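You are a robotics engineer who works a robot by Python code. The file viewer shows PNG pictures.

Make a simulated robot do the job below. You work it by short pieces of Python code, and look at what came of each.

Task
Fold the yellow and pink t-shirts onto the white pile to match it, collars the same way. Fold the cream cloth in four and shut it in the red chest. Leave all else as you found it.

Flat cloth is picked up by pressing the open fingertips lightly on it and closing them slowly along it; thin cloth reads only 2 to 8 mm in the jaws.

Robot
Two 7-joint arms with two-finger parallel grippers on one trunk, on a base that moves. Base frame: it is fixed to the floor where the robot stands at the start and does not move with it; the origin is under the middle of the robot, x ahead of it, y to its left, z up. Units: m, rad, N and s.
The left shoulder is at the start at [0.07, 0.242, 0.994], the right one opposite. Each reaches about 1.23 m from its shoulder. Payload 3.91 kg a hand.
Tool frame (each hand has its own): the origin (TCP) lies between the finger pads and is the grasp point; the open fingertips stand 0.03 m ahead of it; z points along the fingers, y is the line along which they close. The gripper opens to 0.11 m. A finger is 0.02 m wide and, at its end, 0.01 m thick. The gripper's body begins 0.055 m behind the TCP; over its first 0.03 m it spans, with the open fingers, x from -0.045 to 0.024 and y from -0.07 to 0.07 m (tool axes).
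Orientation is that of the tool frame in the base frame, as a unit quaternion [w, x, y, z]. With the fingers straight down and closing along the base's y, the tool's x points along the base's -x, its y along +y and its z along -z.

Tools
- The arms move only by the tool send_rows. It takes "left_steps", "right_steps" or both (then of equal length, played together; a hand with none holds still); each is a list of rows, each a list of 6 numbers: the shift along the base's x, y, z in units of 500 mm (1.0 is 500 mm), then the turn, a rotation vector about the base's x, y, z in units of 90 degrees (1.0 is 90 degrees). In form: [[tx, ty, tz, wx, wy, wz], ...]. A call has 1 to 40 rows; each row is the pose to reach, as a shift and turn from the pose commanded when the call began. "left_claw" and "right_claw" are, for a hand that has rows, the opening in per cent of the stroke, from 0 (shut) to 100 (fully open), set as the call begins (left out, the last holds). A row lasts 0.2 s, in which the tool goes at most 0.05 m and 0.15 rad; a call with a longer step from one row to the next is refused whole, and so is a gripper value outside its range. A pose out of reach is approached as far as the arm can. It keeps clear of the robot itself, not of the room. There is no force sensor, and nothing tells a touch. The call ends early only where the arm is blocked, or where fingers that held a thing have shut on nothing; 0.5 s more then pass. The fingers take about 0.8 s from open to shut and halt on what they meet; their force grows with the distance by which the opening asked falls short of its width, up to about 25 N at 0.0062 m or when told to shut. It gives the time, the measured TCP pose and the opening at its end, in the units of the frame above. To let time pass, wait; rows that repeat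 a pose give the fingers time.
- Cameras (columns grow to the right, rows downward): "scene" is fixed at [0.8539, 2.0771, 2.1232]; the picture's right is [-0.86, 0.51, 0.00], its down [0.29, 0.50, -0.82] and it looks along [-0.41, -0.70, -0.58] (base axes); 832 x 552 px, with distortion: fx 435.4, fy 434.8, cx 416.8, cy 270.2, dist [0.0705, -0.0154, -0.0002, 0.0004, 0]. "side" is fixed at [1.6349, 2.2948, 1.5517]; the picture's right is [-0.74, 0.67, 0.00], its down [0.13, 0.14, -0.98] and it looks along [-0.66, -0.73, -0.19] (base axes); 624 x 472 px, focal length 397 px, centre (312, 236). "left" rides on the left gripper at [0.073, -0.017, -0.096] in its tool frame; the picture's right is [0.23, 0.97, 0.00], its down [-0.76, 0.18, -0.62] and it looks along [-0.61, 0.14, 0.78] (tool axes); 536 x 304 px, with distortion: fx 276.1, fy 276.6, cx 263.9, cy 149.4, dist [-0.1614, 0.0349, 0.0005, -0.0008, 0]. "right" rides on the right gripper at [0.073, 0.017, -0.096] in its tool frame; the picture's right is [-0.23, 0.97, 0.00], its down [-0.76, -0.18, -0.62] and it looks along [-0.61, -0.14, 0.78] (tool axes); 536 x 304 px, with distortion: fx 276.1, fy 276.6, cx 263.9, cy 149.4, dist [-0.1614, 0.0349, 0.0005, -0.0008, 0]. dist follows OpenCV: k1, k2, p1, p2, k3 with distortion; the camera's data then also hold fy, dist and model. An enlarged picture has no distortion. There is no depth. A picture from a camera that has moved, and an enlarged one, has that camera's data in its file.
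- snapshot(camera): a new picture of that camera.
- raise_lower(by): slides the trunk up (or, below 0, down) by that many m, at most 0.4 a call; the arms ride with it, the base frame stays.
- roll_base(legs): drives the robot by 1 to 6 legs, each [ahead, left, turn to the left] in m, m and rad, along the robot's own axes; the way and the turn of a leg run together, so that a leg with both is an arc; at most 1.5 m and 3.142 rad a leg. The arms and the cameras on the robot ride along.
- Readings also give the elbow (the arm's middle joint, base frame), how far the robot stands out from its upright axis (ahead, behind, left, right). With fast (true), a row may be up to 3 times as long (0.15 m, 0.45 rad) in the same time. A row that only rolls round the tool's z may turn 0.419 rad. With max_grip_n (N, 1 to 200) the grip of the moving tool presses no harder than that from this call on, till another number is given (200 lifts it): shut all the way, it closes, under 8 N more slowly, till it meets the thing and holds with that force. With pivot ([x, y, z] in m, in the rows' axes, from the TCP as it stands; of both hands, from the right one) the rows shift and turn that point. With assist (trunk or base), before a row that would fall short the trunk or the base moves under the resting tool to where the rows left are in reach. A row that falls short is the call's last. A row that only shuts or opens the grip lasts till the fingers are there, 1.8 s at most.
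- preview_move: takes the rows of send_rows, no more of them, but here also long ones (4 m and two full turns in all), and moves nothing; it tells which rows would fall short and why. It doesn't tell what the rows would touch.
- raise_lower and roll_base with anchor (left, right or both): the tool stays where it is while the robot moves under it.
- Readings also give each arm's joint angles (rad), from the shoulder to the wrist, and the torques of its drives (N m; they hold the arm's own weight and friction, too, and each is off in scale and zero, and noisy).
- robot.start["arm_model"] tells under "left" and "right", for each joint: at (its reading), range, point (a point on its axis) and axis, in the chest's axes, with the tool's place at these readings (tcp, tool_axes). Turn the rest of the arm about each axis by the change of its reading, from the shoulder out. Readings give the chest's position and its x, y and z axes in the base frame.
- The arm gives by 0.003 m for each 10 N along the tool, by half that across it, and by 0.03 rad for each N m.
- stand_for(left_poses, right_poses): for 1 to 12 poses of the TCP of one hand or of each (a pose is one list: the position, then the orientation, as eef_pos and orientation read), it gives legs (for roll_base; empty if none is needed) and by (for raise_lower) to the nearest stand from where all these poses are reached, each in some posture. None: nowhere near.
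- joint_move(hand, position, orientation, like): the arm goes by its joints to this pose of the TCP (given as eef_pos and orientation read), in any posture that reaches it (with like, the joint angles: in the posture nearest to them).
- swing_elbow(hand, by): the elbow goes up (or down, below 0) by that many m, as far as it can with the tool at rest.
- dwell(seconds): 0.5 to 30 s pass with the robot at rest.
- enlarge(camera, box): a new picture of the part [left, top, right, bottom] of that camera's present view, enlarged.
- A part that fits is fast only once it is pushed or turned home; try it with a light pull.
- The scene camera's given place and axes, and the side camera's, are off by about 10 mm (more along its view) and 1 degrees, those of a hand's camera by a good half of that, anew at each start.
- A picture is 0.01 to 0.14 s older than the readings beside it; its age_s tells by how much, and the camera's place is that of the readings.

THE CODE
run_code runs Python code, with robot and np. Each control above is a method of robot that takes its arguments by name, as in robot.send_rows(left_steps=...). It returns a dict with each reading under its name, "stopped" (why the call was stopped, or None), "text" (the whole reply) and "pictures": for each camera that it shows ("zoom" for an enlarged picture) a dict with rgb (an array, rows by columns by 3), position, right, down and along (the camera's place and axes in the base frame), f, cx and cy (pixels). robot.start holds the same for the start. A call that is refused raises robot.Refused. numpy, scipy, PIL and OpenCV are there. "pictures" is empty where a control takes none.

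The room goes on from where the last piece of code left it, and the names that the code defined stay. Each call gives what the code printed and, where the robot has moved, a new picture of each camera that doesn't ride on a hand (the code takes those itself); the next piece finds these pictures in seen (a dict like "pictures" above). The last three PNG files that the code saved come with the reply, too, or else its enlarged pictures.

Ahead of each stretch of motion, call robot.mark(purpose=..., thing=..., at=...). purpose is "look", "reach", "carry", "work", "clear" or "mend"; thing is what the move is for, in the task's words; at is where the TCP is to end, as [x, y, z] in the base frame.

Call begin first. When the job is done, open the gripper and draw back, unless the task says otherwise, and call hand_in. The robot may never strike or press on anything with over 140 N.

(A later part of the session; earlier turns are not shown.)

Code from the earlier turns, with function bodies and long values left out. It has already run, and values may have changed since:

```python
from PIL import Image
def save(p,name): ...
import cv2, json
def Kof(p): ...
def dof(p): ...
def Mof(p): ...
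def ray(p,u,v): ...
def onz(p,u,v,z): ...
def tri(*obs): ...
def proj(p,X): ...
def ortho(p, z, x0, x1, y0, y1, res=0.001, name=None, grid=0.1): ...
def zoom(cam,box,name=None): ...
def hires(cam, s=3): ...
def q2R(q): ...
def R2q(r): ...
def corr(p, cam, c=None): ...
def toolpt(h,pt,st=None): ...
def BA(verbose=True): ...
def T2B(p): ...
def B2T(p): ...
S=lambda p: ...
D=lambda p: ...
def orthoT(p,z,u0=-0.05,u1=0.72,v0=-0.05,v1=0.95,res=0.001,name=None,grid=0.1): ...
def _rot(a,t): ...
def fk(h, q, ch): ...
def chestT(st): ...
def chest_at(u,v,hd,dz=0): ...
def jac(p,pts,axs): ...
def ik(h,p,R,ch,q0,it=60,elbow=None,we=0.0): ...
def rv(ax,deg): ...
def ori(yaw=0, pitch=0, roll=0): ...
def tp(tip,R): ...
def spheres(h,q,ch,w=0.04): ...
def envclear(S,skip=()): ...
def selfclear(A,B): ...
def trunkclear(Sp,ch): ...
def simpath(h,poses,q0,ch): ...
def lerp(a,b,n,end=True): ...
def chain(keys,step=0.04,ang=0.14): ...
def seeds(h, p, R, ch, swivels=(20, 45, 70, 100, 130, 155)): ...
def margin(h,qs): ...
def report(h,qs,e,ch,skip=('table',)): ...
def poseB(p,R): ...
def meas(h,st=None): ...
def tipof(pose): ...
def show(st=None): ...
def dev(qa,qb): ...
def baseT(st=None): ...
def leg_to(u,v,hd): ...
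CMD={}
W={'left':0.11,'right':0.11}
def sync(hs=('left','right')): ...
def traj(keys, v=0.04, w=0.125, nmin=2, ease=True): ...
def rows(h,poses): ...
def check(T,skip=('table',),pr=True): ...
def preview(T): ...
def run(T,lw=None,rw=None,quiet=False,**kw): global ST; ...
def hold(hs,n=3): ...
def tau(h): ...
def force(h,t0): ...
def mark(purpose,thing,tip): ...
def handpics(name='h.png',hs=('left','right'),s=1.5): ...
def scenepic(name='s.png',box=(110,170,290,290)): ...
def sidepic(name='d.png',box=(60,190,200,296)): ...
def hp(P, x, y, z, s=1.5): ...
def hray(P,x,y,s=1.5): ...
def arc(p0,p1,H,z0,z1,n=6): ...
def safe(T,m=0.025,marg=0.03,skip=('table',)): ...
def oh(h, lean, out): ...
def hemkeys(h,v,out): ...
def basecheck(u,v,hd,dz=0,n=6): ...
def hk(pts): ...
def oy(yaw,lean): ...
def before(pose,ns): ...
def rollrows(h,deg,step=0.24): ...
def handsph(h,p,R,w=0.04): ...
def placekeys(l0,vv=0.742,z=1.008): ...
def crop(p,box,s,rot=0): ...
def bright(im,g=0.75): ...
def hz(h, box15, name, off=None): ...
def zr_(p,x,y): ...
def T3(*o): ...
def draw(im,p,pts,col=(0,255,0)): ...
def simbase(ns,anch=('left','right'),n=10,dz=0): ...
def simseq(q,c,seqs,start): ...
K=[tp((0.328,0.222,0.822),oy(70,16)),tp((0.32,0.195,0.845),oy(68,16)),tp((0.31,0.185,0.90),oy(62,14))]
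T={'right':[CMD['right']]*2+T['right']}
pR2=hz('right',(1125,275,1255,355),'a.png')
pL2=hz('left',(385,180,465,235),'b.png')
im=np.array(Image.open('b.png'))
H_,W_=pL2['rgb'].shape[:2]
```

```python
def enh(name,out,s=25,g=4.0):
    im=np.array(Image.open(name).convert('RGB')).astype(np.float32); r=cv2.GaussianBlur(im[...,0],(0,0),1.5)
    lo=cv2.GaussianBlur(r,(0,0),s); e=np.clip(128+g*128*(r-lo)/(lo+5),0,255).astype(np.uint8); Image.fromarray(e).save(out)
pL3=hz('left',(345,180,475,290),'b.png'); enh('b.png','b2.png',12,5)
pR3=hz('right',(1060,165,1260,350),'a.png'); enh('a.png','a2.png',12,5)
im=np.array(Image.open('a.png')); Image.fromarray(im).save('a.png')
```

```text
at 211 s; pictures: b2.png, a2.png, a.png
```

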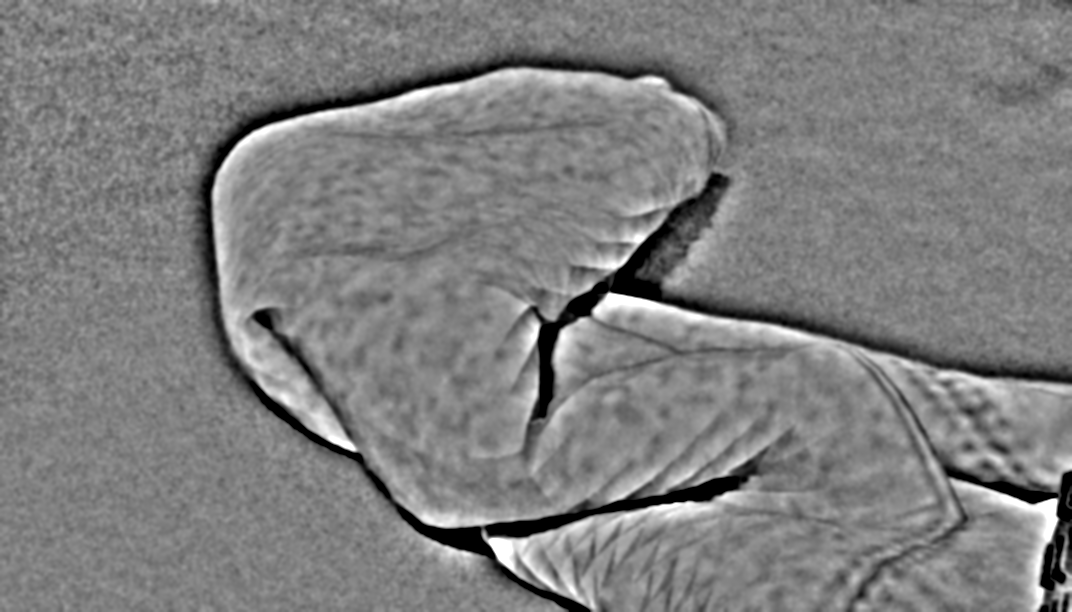

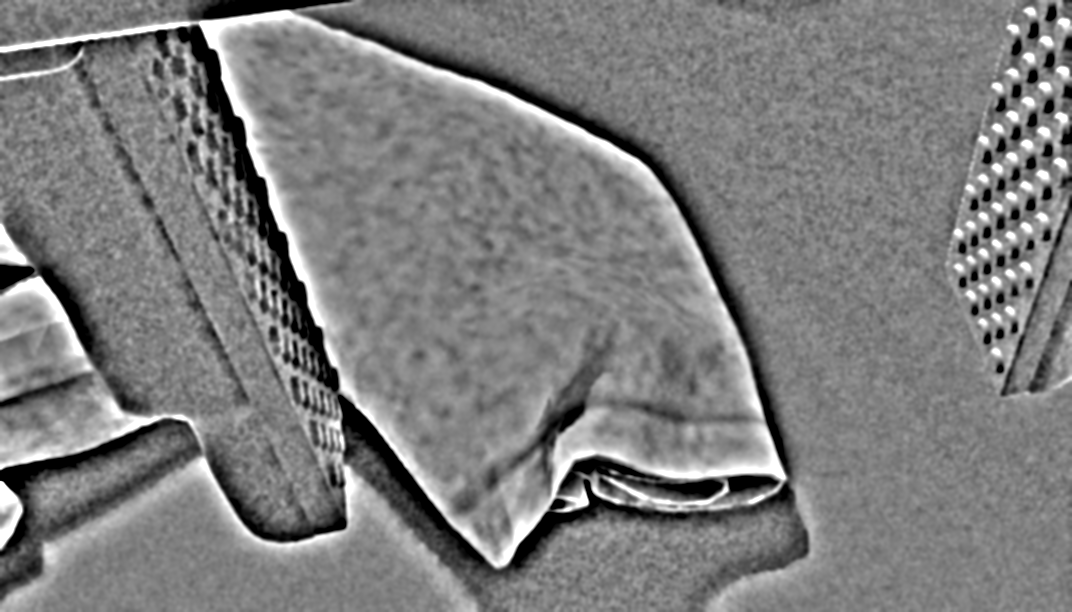

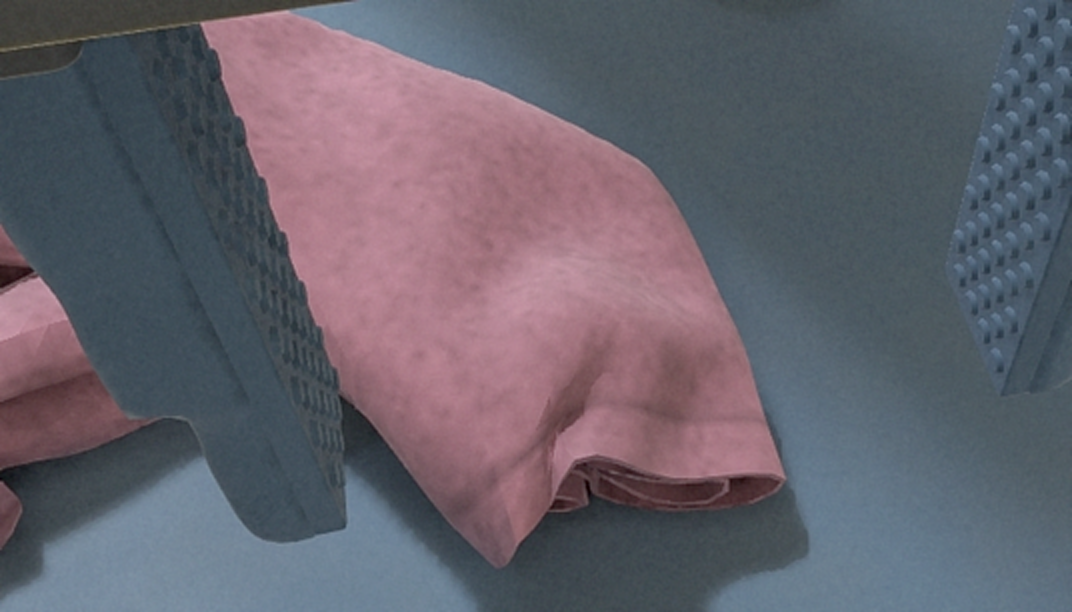

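```python
K={'right':[tp((0.13,0.215,0.93),oy(75,10))],'left':[tp((0.135,0.56,0.95),ori(-80,14))]}
T=traj(K,v=0.045)
if safe(T):
    mark('reach','pink t-shirt',(0.13,0.215,0.93))
    run(T,lw=0.11,rw=0.11)
    P=handpics('hp.png',['left','right'])
```

```text
left 7 rows err 0.000 marg 0.63 j6 shelf 0.117 bottles 0.215 trunk 0.21 elbow v 1.11..1.20 z 1.17..1.17 q [ 1.11  0.23 -1.45  1.65  1.03 -1.38  0.36] handtable 0.212
right 7 rows err 0.000 marg 0.65 j6 rwall 0.114 shelf 0.247 trunk 0.26 elbow v 0.25..0.32 z 1.16..1.19 q [ 0.76  1.   -0.85  1.5   1.17 -1.36 -1.32] handtable 0.155
arms apart 0.262 at row 6
t 213.4 stopped None
  left tip [0.1354 0.5604 0.95  ] z [ 0.04 -0.24 -0.97] w 0.11 elbow [0.17 1.12 1.17] q [1.108, 0.234, -1.452, 1.653, 1.033, -1.375, 0.356]
  right tip [0.1298 0.2154 0.9298] z [ 0.17  0.   -0.99] w 0.1096 elbow [-0.42  0.26  1.19] q [0.75, 0.99, -0.838, 1.501, 1.155, -1.363, -1.311]
   dev right [-0.1  0.3 -0.1] mm 0.005 rad w 0.1096
   dev left [ 0.6  0.3 -0. ] mm 0.005 rad w 0.11
at 213 s; pictures: scene, side, hp.png
```

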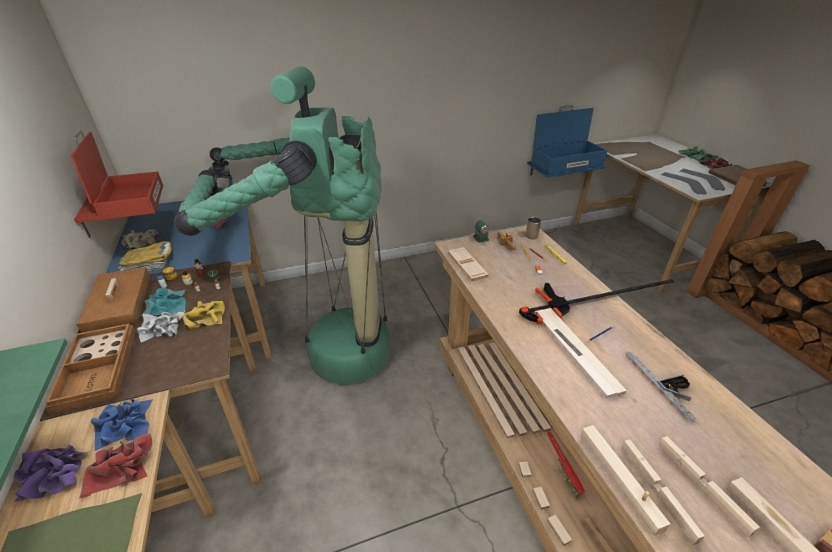

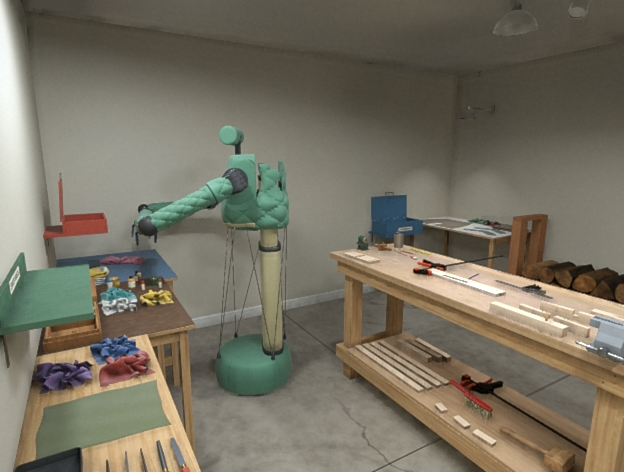

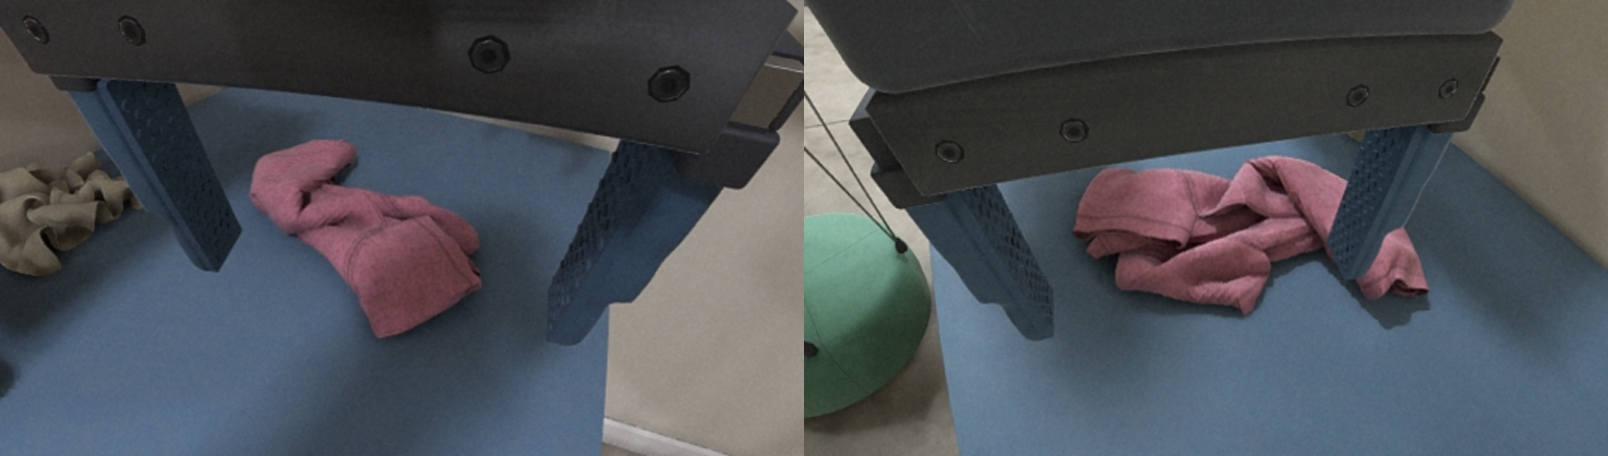

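```python
pL=hz('left',(260,170,540,350),'a.png')
pR=hz('right',(1050,150,1350,330),'b.png')
```

```text
at 213 s; pictures: a.png, b.png
```

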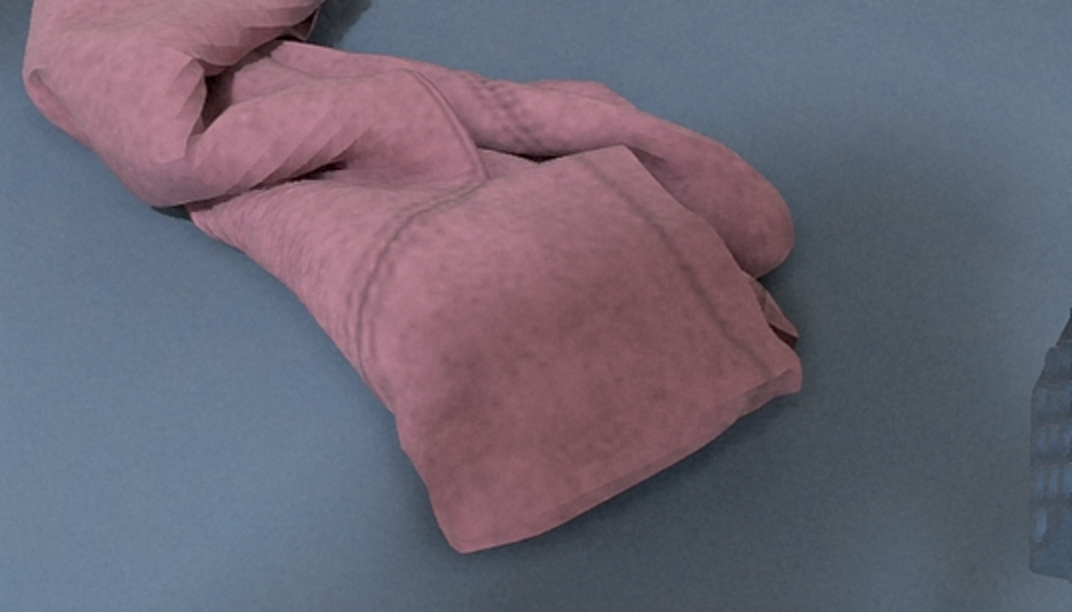

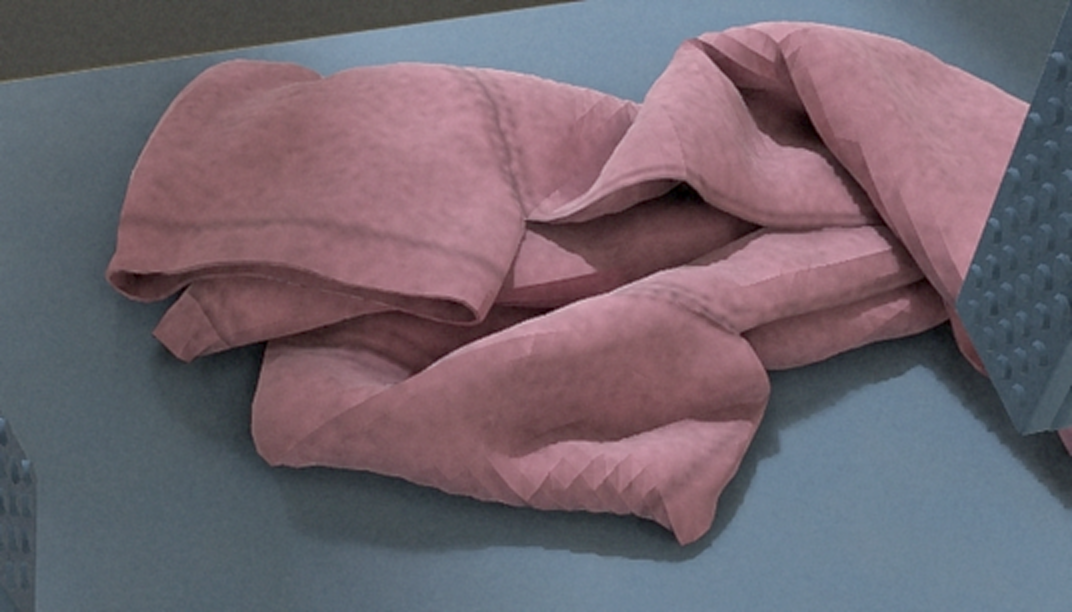

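```python
def epi(pa,pts,pb,src,out,zs=np.arange(0.78,0.841,0.01)):
    im=np.array(Image.open(src).convert('RGB')); H_,W_=pb['rgb'].shape[:2]
    cols=[(255,255,0),(0,255,255),(0,255,0),(255,128,0),(255,255,255),(128,128,255)]
    for (x,y),col in zip(pts,cols):
        p,xx,yy=zr_(pa,x,y)
        for z in zs:
            q=proj(pb,np.array([onz(p,xx,yy,z)]))[0]; X=int(((W_-1-q[0])+.5)*2-.5); Y=int(((H_-1-q[1])+.5)*2-.5)
            cv2.circle(im,(X,Y),3,col,-1); cv2.putText(im,'%.2f'%z,(X+4,Y),0,0.4,col,1)
    Image.fromarray(im).save(out)
def zp(p,x,y,z): return B2T(onz(*zr_(p,x,y),z))
epi(pR,[(270,462),(255,410),(265,343),(685,545),(240,62),(620,290)],pL,'a.png','a2.png')
for nm,a,b in (('cuffA top',(800,385),(108,272)),('cuffA low',(625,148),(478,320)),('foldcorner',(462,552),(240,62)),('armpitA',(487,178),(526,220)),('neck',(795,335),(188,360))):
    print(nm,end=' '); T3(zr_(pL,*a),zr_(pR,*b))
```

```text
cuffA top [0.1178 0.3866 0.7941] [0.0001 0.0001]
cuffA low [0.1901 0.3273 0.8086] [0.001 0.001]
foldcorner [0.1783 0.4651 0.7861] [0.0015 0.0015]
armpitA [0.2206 0.3569 0.806 ] [0.0004 0.0004]
neck [0.1268 0.3588 0.7856] [0.0021 0.0021]
at 213 s; pictures: a2.png
```

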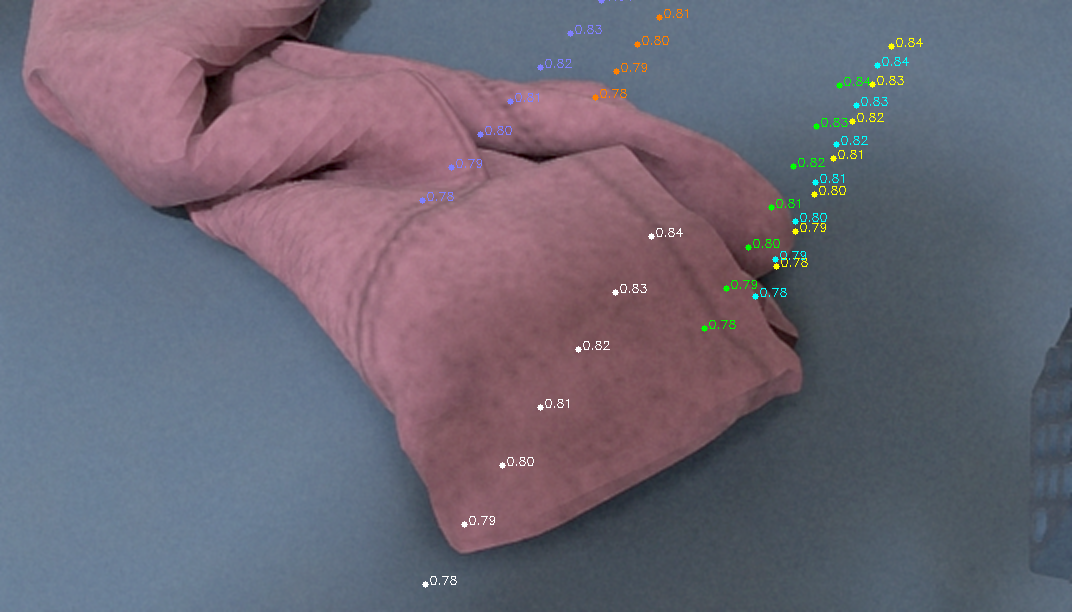

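```python
a=orthoT(pL,0.795,0.08,0.36,0.2,0.52,0.0005,grid=0.05); b=orthoT(pR,0.795,0.08,0.36,0.2,0.52,0.0005,grid=0.05)
Image.fromarray(bright(np.hstack([a,b]))).save('o.png')
for nm,(x,y,z) in {'lobe':(270,462,0.79),'lobe2':(255,410,0.797),'shl':(265,343,0.785),'cuffC':(685,545,0.783),'armpitC':(745,335,0.80),'ridge':(620,290,0.812),'ridge2':(420,372,0.812)}.items(): print(nm,zp(pR,x,y,z))
pR4=hz('right',(1090,225,1280,325),'b2.png'); enh('b2.png','b3.png',12,5)
```

```text
lobe [0.1356 0.3195 0.79  ]
lobe2 [0.1358 0.33   0.797 ]
shl [0.1484 0.3578 0.785 ]
cuffC [0.2188 0.2643 0.783 ]
armpitC [0.2584 0.3043 0.8   ]
ridge [0.2275 0.3212 0.812 ]
ridge2 [0.1701 0.3156 0.812 ]
at 213 s; pictures: o.png, b2.png, b3.png
```

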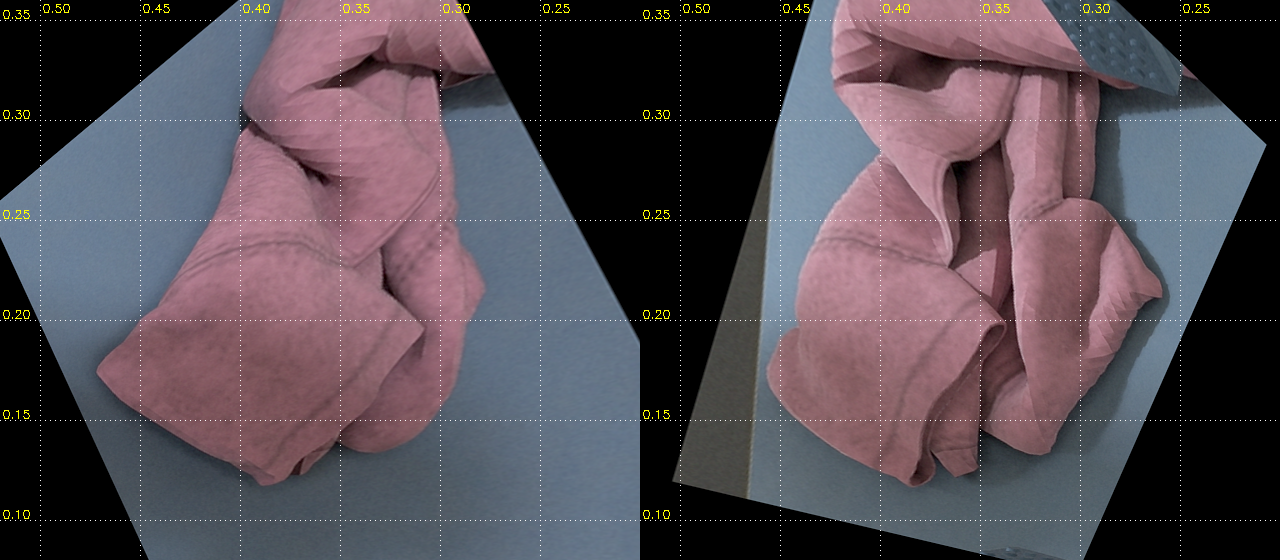

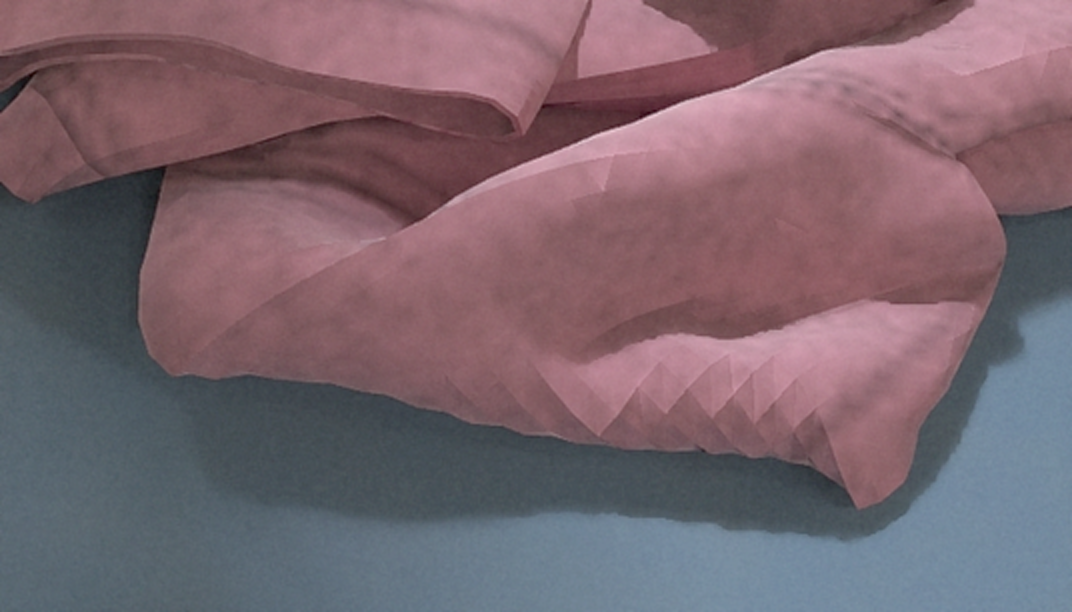

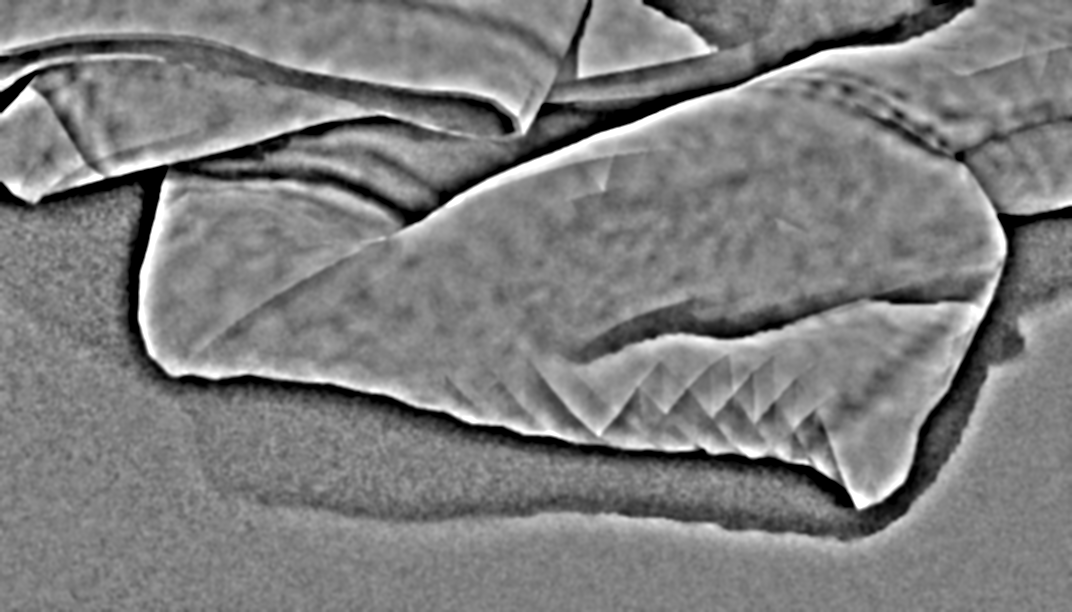

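```python
pinL=tp((0.178,0.449,0.784),oh('left',0,14)); pinR=tp((0.148,0.314,0.783),oh('right',0,12))
def up(p,d): return (p[0]+np.array([0,0,d]),p[1])
vc=0.31
seqL=[up(pinL,0.06),pinL,tp((0.18,vc+0.17,0.95),oh('left',15,20)),tp((0.15,vc+0.18,1.22),oh('left',40,20)),tp((0.33,vc+0.18,1.18),oh('left',40,20)),tp((-0.05,vc+0.18,0.80),oh('left',40,20))]
seqR=[up(pinR,0.06),pinR,tp((0.16,vc-0.1,0.95),oh('right',15,10)),tp((0.15,vc-0.18,1.22),oh('right',40,0)),tp((0.33,vc-0.18,1.18),oh('right',40,0)),tp((-0.05,vc-0.18,0.80),oh('right',40,0))]
for ns in [(-0.46,0.90,-28),(-0.465,0.80,-35),(-0.50,0.82,-40)]:
    q,c=simbase(ns); print(ns)
    for h in q: print('  ',h,report(h,[q[h]],0,c),np.round(q[h],2))
    st=dict(CMD)
    for i,j in ((0,2),(2,5),(5,6)):
        q=simseq(q,c,{'left':seqL[i:j],'right':seqR[i:j]},st); st={'left':seqL[j-1],'right':seqR[j-1]}
```

```text
(-0.46, 0.9, -28)
   left err 0.000 marg 0.62 j4 shelf 0.156 bottles 0.225 trunk 0.25 elbow v 1.11..1.11 z 1.18..1.18 [ 1.06  0.55 -1.43  1.9   1.03 -1.36  0.41]
   right err 0.000 marg 0.56 j6 rwall 0.130 shelf 0.309 trunk 0.26 elbow v 0.19..0.19 z 1.14..1.14 [ 0.81  0.78 -0.93  1.57  1.04 -1.45 -1.19]
   left err 0.000 marg 0.63 j4 shelf 0.134 bottles 0.156 trunk 0.20 elbow v 0.99..1.11 z 1.12..1.17 q [ 0.99  0.3  -1.5   1.38  1.03 -1.13  0.04]
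   right err 0.000 marg 0.51 j6 rwall 0.129 shelf 0.251 trunk 0.22 elbow v 0.20..0.25 z 1.08..1.14 q [ 0.77  0.59 -1.02  1.31  1.16 -1.43 -1.51]
   apart 0.078
   left err 0.000 marg 0.34 j6 shelf 0.070 bottles 0.156 trunk 0.20 elbow v 0.99..1.06 z 1.12..1.33 q [ 1.39  0.51 -1.47  1.78  0.69 -1.37  0.11]
   right err 0.000 marg 0.58 j6 rwall 0.036 shelf 0.261 trunk 0.22 elbow v 0.15..0.25 z 1.08..1.23 q [ 1.08  0.63 -0.79  1.27  1.1  -1.18 -1.66]
   apart 0.292
   left err 0.000 marg 0.42 j6 shelf 0.070 bottles 0.115 trunk 0.17 elbow v 0.95..1.06 z 1.06..1.32 q [ 0.91  0.2  -1.85  1.83  0.08 -1.59  0.64]
   right err 0.000 marg 0.83 j6 rwall 0.036 shelf 0.314 trunk 0.26 elbow v 0.18..0.20 z 1.15..1.22 q [ 0.27  1.11 -0.75  1.66  1.15 -0.52 -1.7 ]
   apart 0.292
(-0.465, 0.8, -35)
   left err 0.000 marg 0.40 j4 shelf 0.152 bottles 0.258 trunk 0.29 elbow v 1.11..1.11 z 1.21..1.21 [ 1.    0.89 -1.4   2.12  1.02 -1.3   0.44]
   right err 0.000 marg 0.49 j6 rwall 0.071 shelf 0.309 trunk 0.23 elbow v 0.13..0.13 z 1.11..1.11 [ 0.85  0.58 -1.02  1.63  0.95 -1.52 -1.07]
   left err 0.000 marg 0.41 j4 shelf 0.112 bottles 0.169 trunk 0.25 elbow v 0.98..1.10 z 1.13..1.21 q [ 0.93  0.62 -1.48  1.65  1.   -1.09  0.12]
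   right err 0.000 marg 0.47 j6 rwall 0.072 shelf 0.251 trunk 0.19 elbow v 0.14..0.20 z 1.06..1.11 q [ 0.79  0.4  -1.11  1.35  1.08 -1.46 -1.4 ]
   apart 0.078
   left err 0.000 marg 0.21 j4 shelf 0.070 bottles 0.169 trunk 0.25 elbow v 0.98..1.06 z 1.13..1.32 q [ 1.32  0.85 -1.4   2.02  0.69 -1.39  0.11]
   right err 0.000 marg 0.55 j6 rwall 0.013 shelf 0.261 trunk 0.19 elbow v 0.08..0.20 z 1.06..1.20 q [ 1.1   0.44 -0.87  1.35  0.99 -1.21 -1.52]
   apart 0.292
   left err 0.000 marg 0.33 j4 shelf 0.070 bottles 0.098 trunk 0.17 elbow v 0.94..1.06 z 1.05..1.31 q [ 0.79  0.47 -1.79  2.05 -0.05 -1.65  0.65]
   right err 0.000 marg 0.73 j4 rwall 0.036 shelf 0.314 trunk 0.24 elbow v 0.11..0.14 z 1.10..1.20 q [ 0.37  0.95 -0.86  1.78  0.86 -0.65 -1.49]
   apart 0.292
(-0.5, 0.82, -40)
   left err 0.000 marg 0.44 j4 shelf 0.159 bottles 0.269 trunk 0.30 elbow v 1.11..1.11 z 1.22..1.22 [ 0.99  0.97 -1.37  2.08  1.06 -1.26  0.41]
   right err 0.000 marg 0.50 j6 rwall 0.116 shelf 0.309 trunk 0.21 elbow v 0.18..0.18 z 1.12..1.12 [ 0.93  0.42 -1.05  1.45  0.94 -1.51 -1.16]
   left err 0.000 marg 0.45 j4 shelf 0.122 bottles 0.179 trunk 0.26 elbow v 0.98..1.10 z 1.14..1.22 q [ 0.93  0.69 -1.45  1.61  1.04 -1.07  0.09]
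   right err 0.000 marg 0.47 j6 rwall 0.118 shelf 0.251 trunk 0.17 elbow v 0.18..0.25 z 1.07..1.12 q [ 0.86  0.24 -1.14  1.14  1.07 -1.46 -1.51]
   apart 0.078
   left err 0.000 marg 0.24 j4 shelf 0.070 bottles 0.179 trunk 0.26 elbow v 0.98..1.06 z 1.14..1.32 q [ 1.3   0.93 -1.37  1.97  0.7  -1.36  0.08]
   right err 0.000 marg 0.55 j6 rwall 0.036 shelf 0.261 trunk 0.17 elbow v 0.12..0.25 z 1.07..1.22 q [ 1.18  0.26 -0.9   1.12  1.01 -1.17 -1.63]
   apart 0.292
   left err 0.000 marg 0.36 j4 shelf 0.070 bottles 0.111 trunk 0.20 elbow v 0.94..1.06 z 1.06..1.32 q [ 0.79  0.56 -1.73  2.04 -0.03 -1.61  0.65]
   right err 0.000 marg 0.66 j2 rwall 0.036 shelf 0.314 trunk 0.22 elbow v 0.16..0.19 z 1.07..1.22 q [ 0.49  0.8  -0.9   1.66  0.92 -0.73 -1.63]
   apart 0.292
at 213 s; pictures: none, as the robot has not moved
```

```python
vc=0.39
seqL=[up(pinL,0.06),pinL,tp((0.18,vc+0.14,0.95),oh('left',15,20)),tp((0.12,vc+0.18,1.22),oh('left',40,20)),tp((0.32,vc+0.18,1.18),oh('left',40,20)),tp((-0.05,vc+0.18,0.80),oh('left',35,20))]
seqR=[up(pinR,0.06),pinR,tp((0.16,vc-0.14,0.95),oh('right',15,10)),tp((0.12,vc-0.18,1.22),oh('right',40,5)),tp((0.32,vc-0.18,1.18),oh('right',40,5)),tp((-0.05,vc-0.18,0.80),oh('right',35,5))]
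for ns in [baseT(),(-0.48,0.88,-33),(-0.50,0.86,-38)]:
    q,c=simbase(ns); print(ns)
    for h in q: print('  ',h,report(h,[q[h]],0,c),np.round(q[h],2))
    st=dict(CMD)
    for i,j in ((0,2),(2,5),(5,6)):
        q=simseq(q,c,{'left':seqL[i:j],'right':seqR[i:j]},st); st={'left':seqL[j-1],'right':seqR[j-1]}
```

```text
(np.float64(-0.4608614031563719), np.float64(1.002186956778583), np.float64(-20.837423039365238))
   left err 0.000 marg 0.63 j2 shelf 0.174 bottles 0.218 trunk 0.21 elbow v 1.12..1.12 z 1.17..1.17 [ 1.11  0.22 -1.45  1.62  1.04 -1.37  0.33]
   right err 0.000 marg 0.64 j6 rwall 0.132 shelf 0.309 trunk 0.28 elbow v 0.27..0.27 z 1.18..1.18 [ 0.76  0.97 -0.84  1.46  1.15 -1.36 -1.33]
   left err 0.000 marg 0.34 j2 shelf 0.145 bottles 0.164 trunk 0.15 elbow v 0.98..1.11 z 1.12..1.17 q [ 1.01 -0.06 -1.51  0.99  1.08 -1.11 -0.12]
   right err 0.000 marg 0.55 j6 rwall 0.129 shelf 0.251 trunk 0.25 elbow v 0.27..0.32 z 1.11..1.18 q [ 0.73  0.76 -0.93  1.22  1.25 -1.39 -1.66]
   apart 0.078
   left err 0.000 marg 0.34 j2 shelf 0.077 bottles 0.164 trunk 0.15 elbow v 0.98..1.14 z 1.12..1.34 q [ 1.43  0.31 -1.52  1.66  0.71 -1.33  0.09]
   right err 0.000 marg 0.62 j6 rwall 0.104 shelf 0.257 trunk 0.25 elbow v 0.23..0.32 z 1.11..1.27 q [ 1.01  0.81 -0.7   1.3   1.25 -1.18 -1.73]
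   apart 0.302
   left err 0.000 marg 0.48 j2 shelf 0.077 bottles 0.131 trunk 0.15 elbow v 1.06..1.14 z 1.08..1.33 q [ 0.94  0.07 -1.87  1.75  0.19 -1.48  0.61]
   right err 0.000 marg 0.83 j6 rwall 0.104 shelf 0.257 trunk 0.28 elbow v 0.26..0.28 z 1.19..1.22 q [ 0.15  1.24 -0.67  1.62  1.46 -0.52 -1.88]
   apart 0.302
(-0.48, 0.88, -33)
   left err 0.000 marg 0.56 j4 shelf 0.157 bottles 0.239 trunk 0.27 elbow v 1.11..1.11 z 1.19..1.19 [ 1.04  0.7  -1.4   1.95  1.04 -1.33  0.41]
   right err 0.000 marg 0.53 j6 rwall 0.132 shelf 0.309 trunk 0.24 elbow v 0.20..0.20 z 1.13..1.13 [ 0.88  0.63 -0.98  1.5   1.   -1.48 -1.2 ]
   left err 0.000 marg 0.57 j4 shelf 0.131 bottles 0.162 trunk 0.22 elbow v 0.99..1.11 z 1.12..1.19 q [ 0.97  0.44 -1.47  1.45  1.04 -1.11  0.05]
   right err 0.000 marg 0.49 j6 rwall 0.129 shelf 0.251 trunk 0.20 elbow v 0.20..0.27 z 1.08..1.13 q [ 0.82  0.44 -1.06  1.22  1.12 -1.45 -1.53]
   apart 0.078
   left err 0.000 marg 0.21 j4 shelf 0.077 bottles 0.162 trunk 0.22 elbow v 0.99..1.14 z 1.12..1.32 q [ 1.34  0.81 -1.42  1.99  0.69 -1.37  0.1 ]
   right err 0.000 marg 0.56 j6 rwall 0.086 shelf 0.257 trunk 0.20 elbow v 0.15..0.27 z 1.08..1.20 q [ 1.09  0.47 -0.83  1.33  1.09 -1.21 -1.58]
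   apart 0.302
   left err 0.000 marg 0.36 j4 shelf 0.077 bottles 0.109 trunk 0.19 elbow v 1.04..1.14 z 1.06..1.32 q [ 0.82  0.48 -1.77  2.05  0.04 -1.56  0.63]
   right err 0.000 marg 0.77 j4 rwall 0.104 shelf 0.257 trunk 0.24 elbow v 0.19..0.21 z 1.10..1.20 q [ 0.39  0.95 -0.83  1.74  1.04 -0.75 -1.62]
   apart 0.302
(-0.5, 0.86, -38)
   left err 0.000 marg 0.51 j4 shelf 0.159 bottles 0.258 trunk 0.28 elbow v 1.11..1.11 z 1.21..1.21 [ 1.02  0.85 -1.37  2.    1.06 -1.29  0.41]
   right err 0.000 marg 0.52 j6 rwall 0.132 shelf 0.309 trunk 0.22 elbow v 0.20..0.20 z 1.13..1.13 [ 0.93  0.48 -1.03  1.42  0.97 -1.49 -1.22]
   left err 0.000 marg 0.53 j4 shelf 0.129 bottles 0.171 trunk 0.24 elbow v 0.98..1.11 z 1.13..1.21 q [ 0.95  0.58 -1.45  1.51  1.05 -1.09  0.06]
   right err 0.000 marg 0.48 j6 rwall 0.129 shelf 0.251 trunk 0.18 elbow v 0.21..0.28 z 1.08..1.12 q [ 0.87  0.29 -1.11  1.11  1.1  -1.45 -1.56]
   apart 0.078
   left err 0.000 marg 0.15 j4 shelf 0.077 bottles 0.171 trunk 0.24 elbow v 0.98..1.14 z 1.13..1.32 q [ 1.3   0.96 -1.37  2.03  0.7  -1.35  0.08]
   right err 0.000 marg 0.56 j6 rwall 0.088 shelf 0.257 trunk 0.18 elbow v 0.15..0.28 z 1.08..1.21 q [ 1.13  0.31 -0.87  1.23  1.06 -1.2  -1.61]
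   apart 0.302
   left err 0.000 marg 0.31 j4 shelf 0.077 bottles 0.117 trunk 0.19 elbow v 1.04..1.14 z 1.07..1.32 q [ 0.77  0.61 -1.71  2.1   0.01 -1.55  0.64]
   right err 0.000 marg 0.71 j2 rwall 0.104 shelf 0.257 trunk 0.23 elbow v 0.19..0.22 z 1.07..1.21 q [ 0.48  0.82 -0.89  1.7   0.99 -0.83 -1.63]
   apart 0.302
at 213 s; pictures: none, as the robot has not moved
```

```python
T=traj({'left':[up(pinL,0.045)],'right':[up(pinR,0.05)]},v=0.04)
if safe(T):
    mark('reach','pink t-shirt',(0.148,0.314,0.783))
    run(T,lw=0.048,rw=0.042)
    P=handpics('hp.png',['left','right'])
    def drawfing(P,poses,ws,name):
        im=np.array(Image.open(name).convert('RGB'))
        for i,h in enumerate(P):
            if h not in poses: continue
            p,R=poses[h]
            for s in(-1,1):
                c=[p+R@np.array([x,s*(ws[h]/2+y),0.03]) for x,y in((-.01,0),(.01,0),(.01,.01),(-.01,.01))]
                q=proj(P[h],T2B(np.array(c))); q=np.stack([(535-q[:,0]+.5)*1.5-.5+804*i,(303-q[:,1]+.5)*1.5-.5],1)
                cv2.polylines(im,[q.round().astype(np.int32)],True,(255,255,0),1)
        Image.fromarray(im).save(name)
    drawfing(P,{'left':pinL,'right':pinR},W,'hp.png')
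```

```text
left 7 rows err 0.000 marg 0.39 j2 shelf 0.149 bottles 0.183 trunk 0.17 elbow v 1.00..1.10 z 1.14..1.16 q [ 1.06 -0.01 -1.5   1.14  1.08 -1.18 -0.04] handtable 0.091
right 7 rows err 0.000 marg 0.56 j6 rwall 0.136 shelf 0.252 trunk 0.26 elbow v 0.26..0.29 z 1.13..1.18 q [ 0.75  0.83 -0.91  1.36  1.27 -1.45 -1.58] handtable 0.096
arms apart 0.079 at row 6
t 215.3 stopped None
  left tip [0.178  0.4502 0.829 ] z [ 0.   -0.24 -0.97] w 0.0481 elbow [0.12 1.   1.14] q [1.059, -0.003, -1.501, 1.15, 1.072, -1.176, -0.038]
  right tip [0.1479 0.3142 0.8328] z [-0.    0.21 -0.98] w 0.0416 elbow [-0.35  0.3   1.14] q [0.754, 0.833, -0.927, 1.361, 1.276, -1.442, -1.576]
   dev left [-0.1  1.1 -0. ] mm 0.005 rad w 0.0481
   dev right [-0.   0.1 -0.2] mm 0.006 rad w 0.0416
at 215 s; pictures: scene, side, hp.png
```

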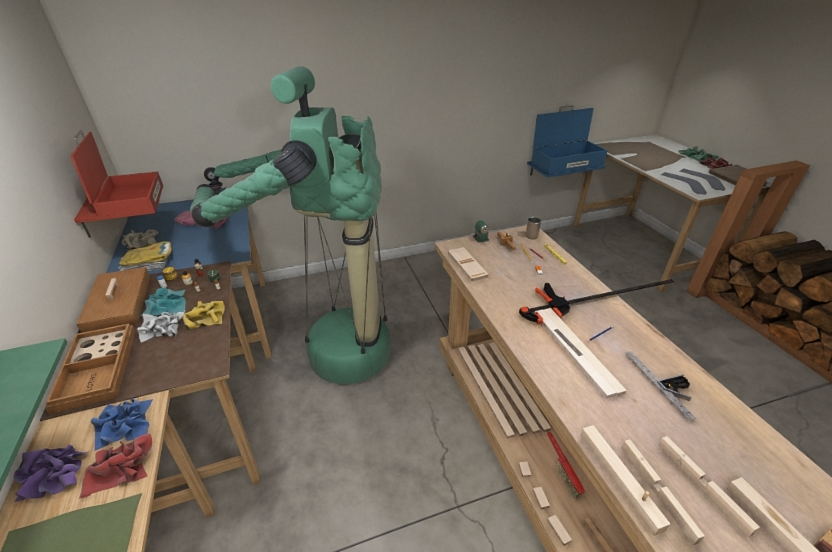

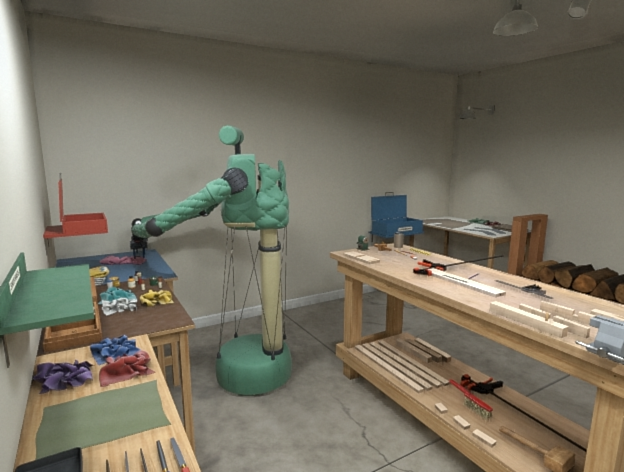

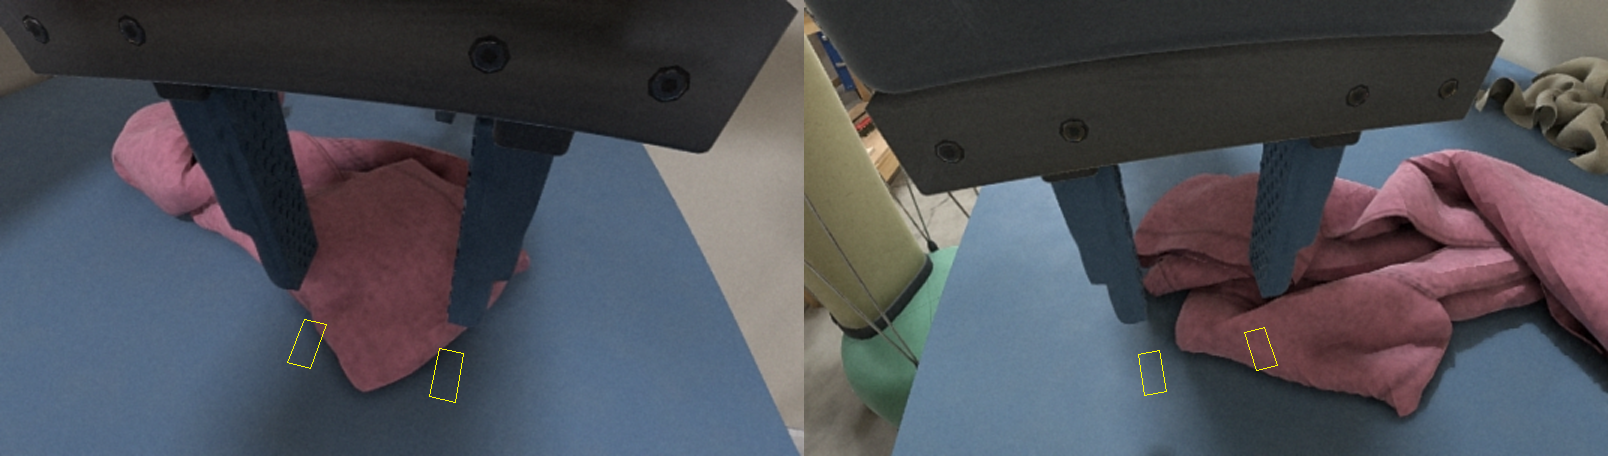

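```python
pinL=tp((0.176,0.441,0.7835),oh('left',0,14)); pinR=tp((0.150,0.317,0.7825),oh('right',0,12))
T=traj({'left':[up(pinL,0.015),pinL],'right':[up(pinR,0.015),pinR]},v=0.02)
t0={h:tau(h) for h in('left','right')}
if safe(T):
    run(T,quiet=True)
    print({h:np.round(force(h,t0[h]),1) for h in t0})
    run(hold(['left','right'],5),lw=0,rw=0,max_grip_n=25)
    P=handpics('hp.png',['left','right'])
```

```text
left 5 rows err 0.000 marg 0.35 j2 shelf 0.149 bottles 0.164 trunk 0.15 elbow v 0.98..0.99 z 1.12..1.14 q [ 1.02 -0.05 -1.51  1.04  1.07 -1.12 -0.08] handtable 0.046
right 5 rows err 0.000 marg 0.57 j6 rwall 0.194 shelf 0.252 trunk 0.25 elbow v 0.29..0.31 z 1.12..1.13 q [ 0.73  0.79 -0.94  1.28  1.26 -1.39 -1.61] handtable 0.045
arms apart 0.069 at row 4
   dev left [-0.4  0.5  0.5] mm 0.004 rad w 0.0481
   dev right [-0.1 -0.3  2.8] mm 0.005 rad w 0.0414
{'left': array([0.7, 1.2, 2.8]), 'right': array([-0.8,  0.7,  7.2])}
t 219.3 stopped None
  left tip [0.1755 0.4413 0.7841] z [-0.   -0.24 -0.97] w 0.0049 elbow [0.1  0.98 1.12] q [1.025, -0.049, -1.52, 1.044, 1.072, -1.115, -0.086]
  right tip [0.15   0.3167 0.7853] z [ 0.    0.21 -0.98] w 0.0038 elbow [-0.35  0.31  1.12] q [0.726, 0.791, -0.935, 1.288, 1.251, -1.386, -1.616]
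   dev left [-0.4  0.3  0.6] mm 0.006 rad w 0.0049
   dev right [-0.  -0.4  2.8] mm 0.004 rad w 0.0038
at 219 s; pictures: scene, side, hp.png
```

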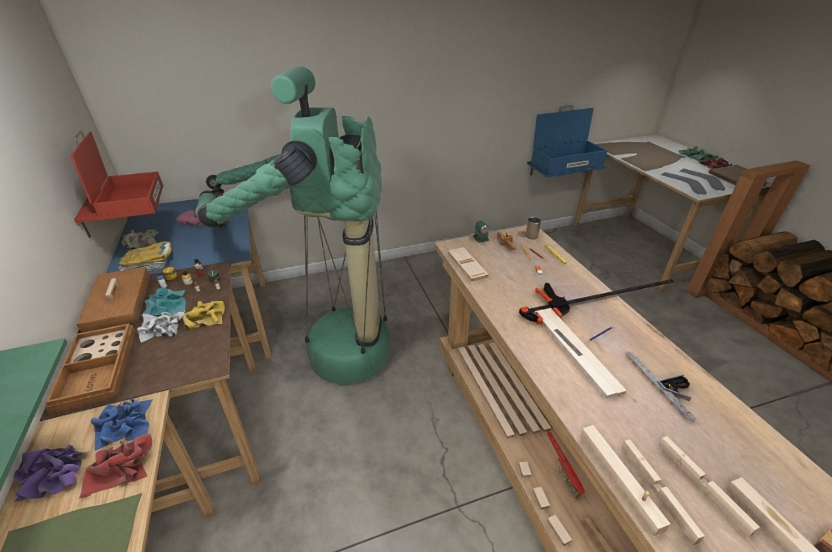

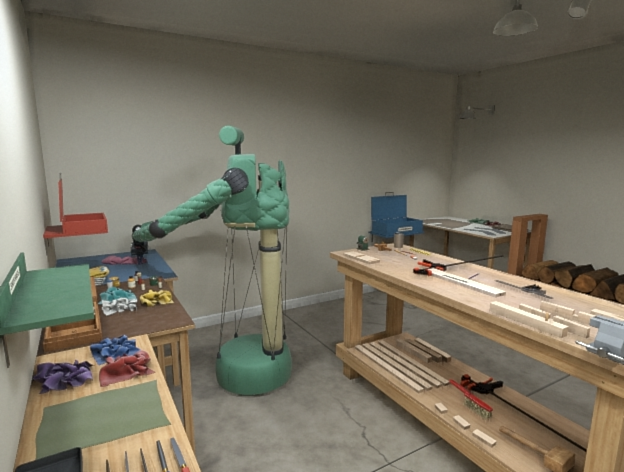

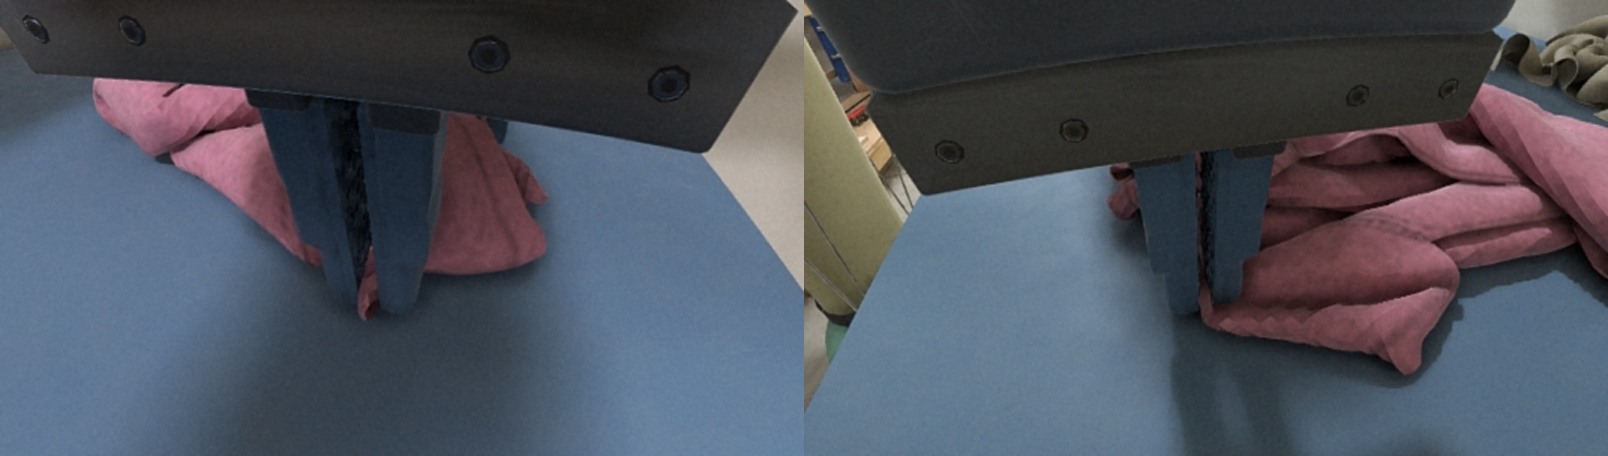

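```python
vc=0.385
K={'left':[up(pinL,0.03),tp((0.17,vc+0.125,0.95),oh('left',12,18)),tp((0.14,vc+0.152,1.20),oh('left',35,20))],
   'right':[up(pinR,0.03),tp((0.16,vc-0.125,0.95),oh('right',12,12)),tp((0.14,vc-0.152,1.20),oh('right',35,10))]}
T=traj(K,v=0.045)
if safe(T):
    mark('work','pink t-shirt',(0.14,vc-0.152,1.20))
    run(T)
    P=handpics('hp.png',['left','right'])
    scenepic('sc.png',(130,150,290,290)); sidepic('sd.png',(60,170,220,296))
```

```text
left 12 rows err 0.000 marg 0.36 j2 shelf 0.156 bottles 0.175 trunk 0.16 elbow v 0.98..1.08 z 1.13..1.34 q [ 1.45  0.19 -1.5   1.89  0.78 -1.59  0.34] handtable 0.065
right 12 rows err 0.000 marg 0.59 j6 rwall 0.117 shelf 0.252 trunk 0.26 elbow v 0.23..0.30 z 1.12..1.26 q [ 0.8   1.16 -0.59  1.72  1.49 -1.24 -1.62] handtable 0.064
arms apart 0.066 at row 0
t 222.9 stopped None
  left tip [0.1403 0.5377 1.1998] z [ 0.54 -0.34 -0.77] w 0.0047 elbow [0.21 1.08 1.33] q [1.436, 0.194, -1.491, 1.902, 0.763, -1.593, 0.34]
  right tip [0.1396 0.2327 1.1997] z [ 0.56  0.17 -0.81] w 0.0036 elbow [-0.48  0.23  1.26] q [0.796, 1.159, -0.592, 1.726, 1.484, -1.237, -1.609]
   dev left [ 0.3  0.7 -0.2] mm 0.002 rad w 0.0047
   dev right [-0.4 -0.3 -0.3] mm 0.003 rad w 0.0036
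at 224 s; pictures: scene, side, hp.png, sc.png, sd.png
```

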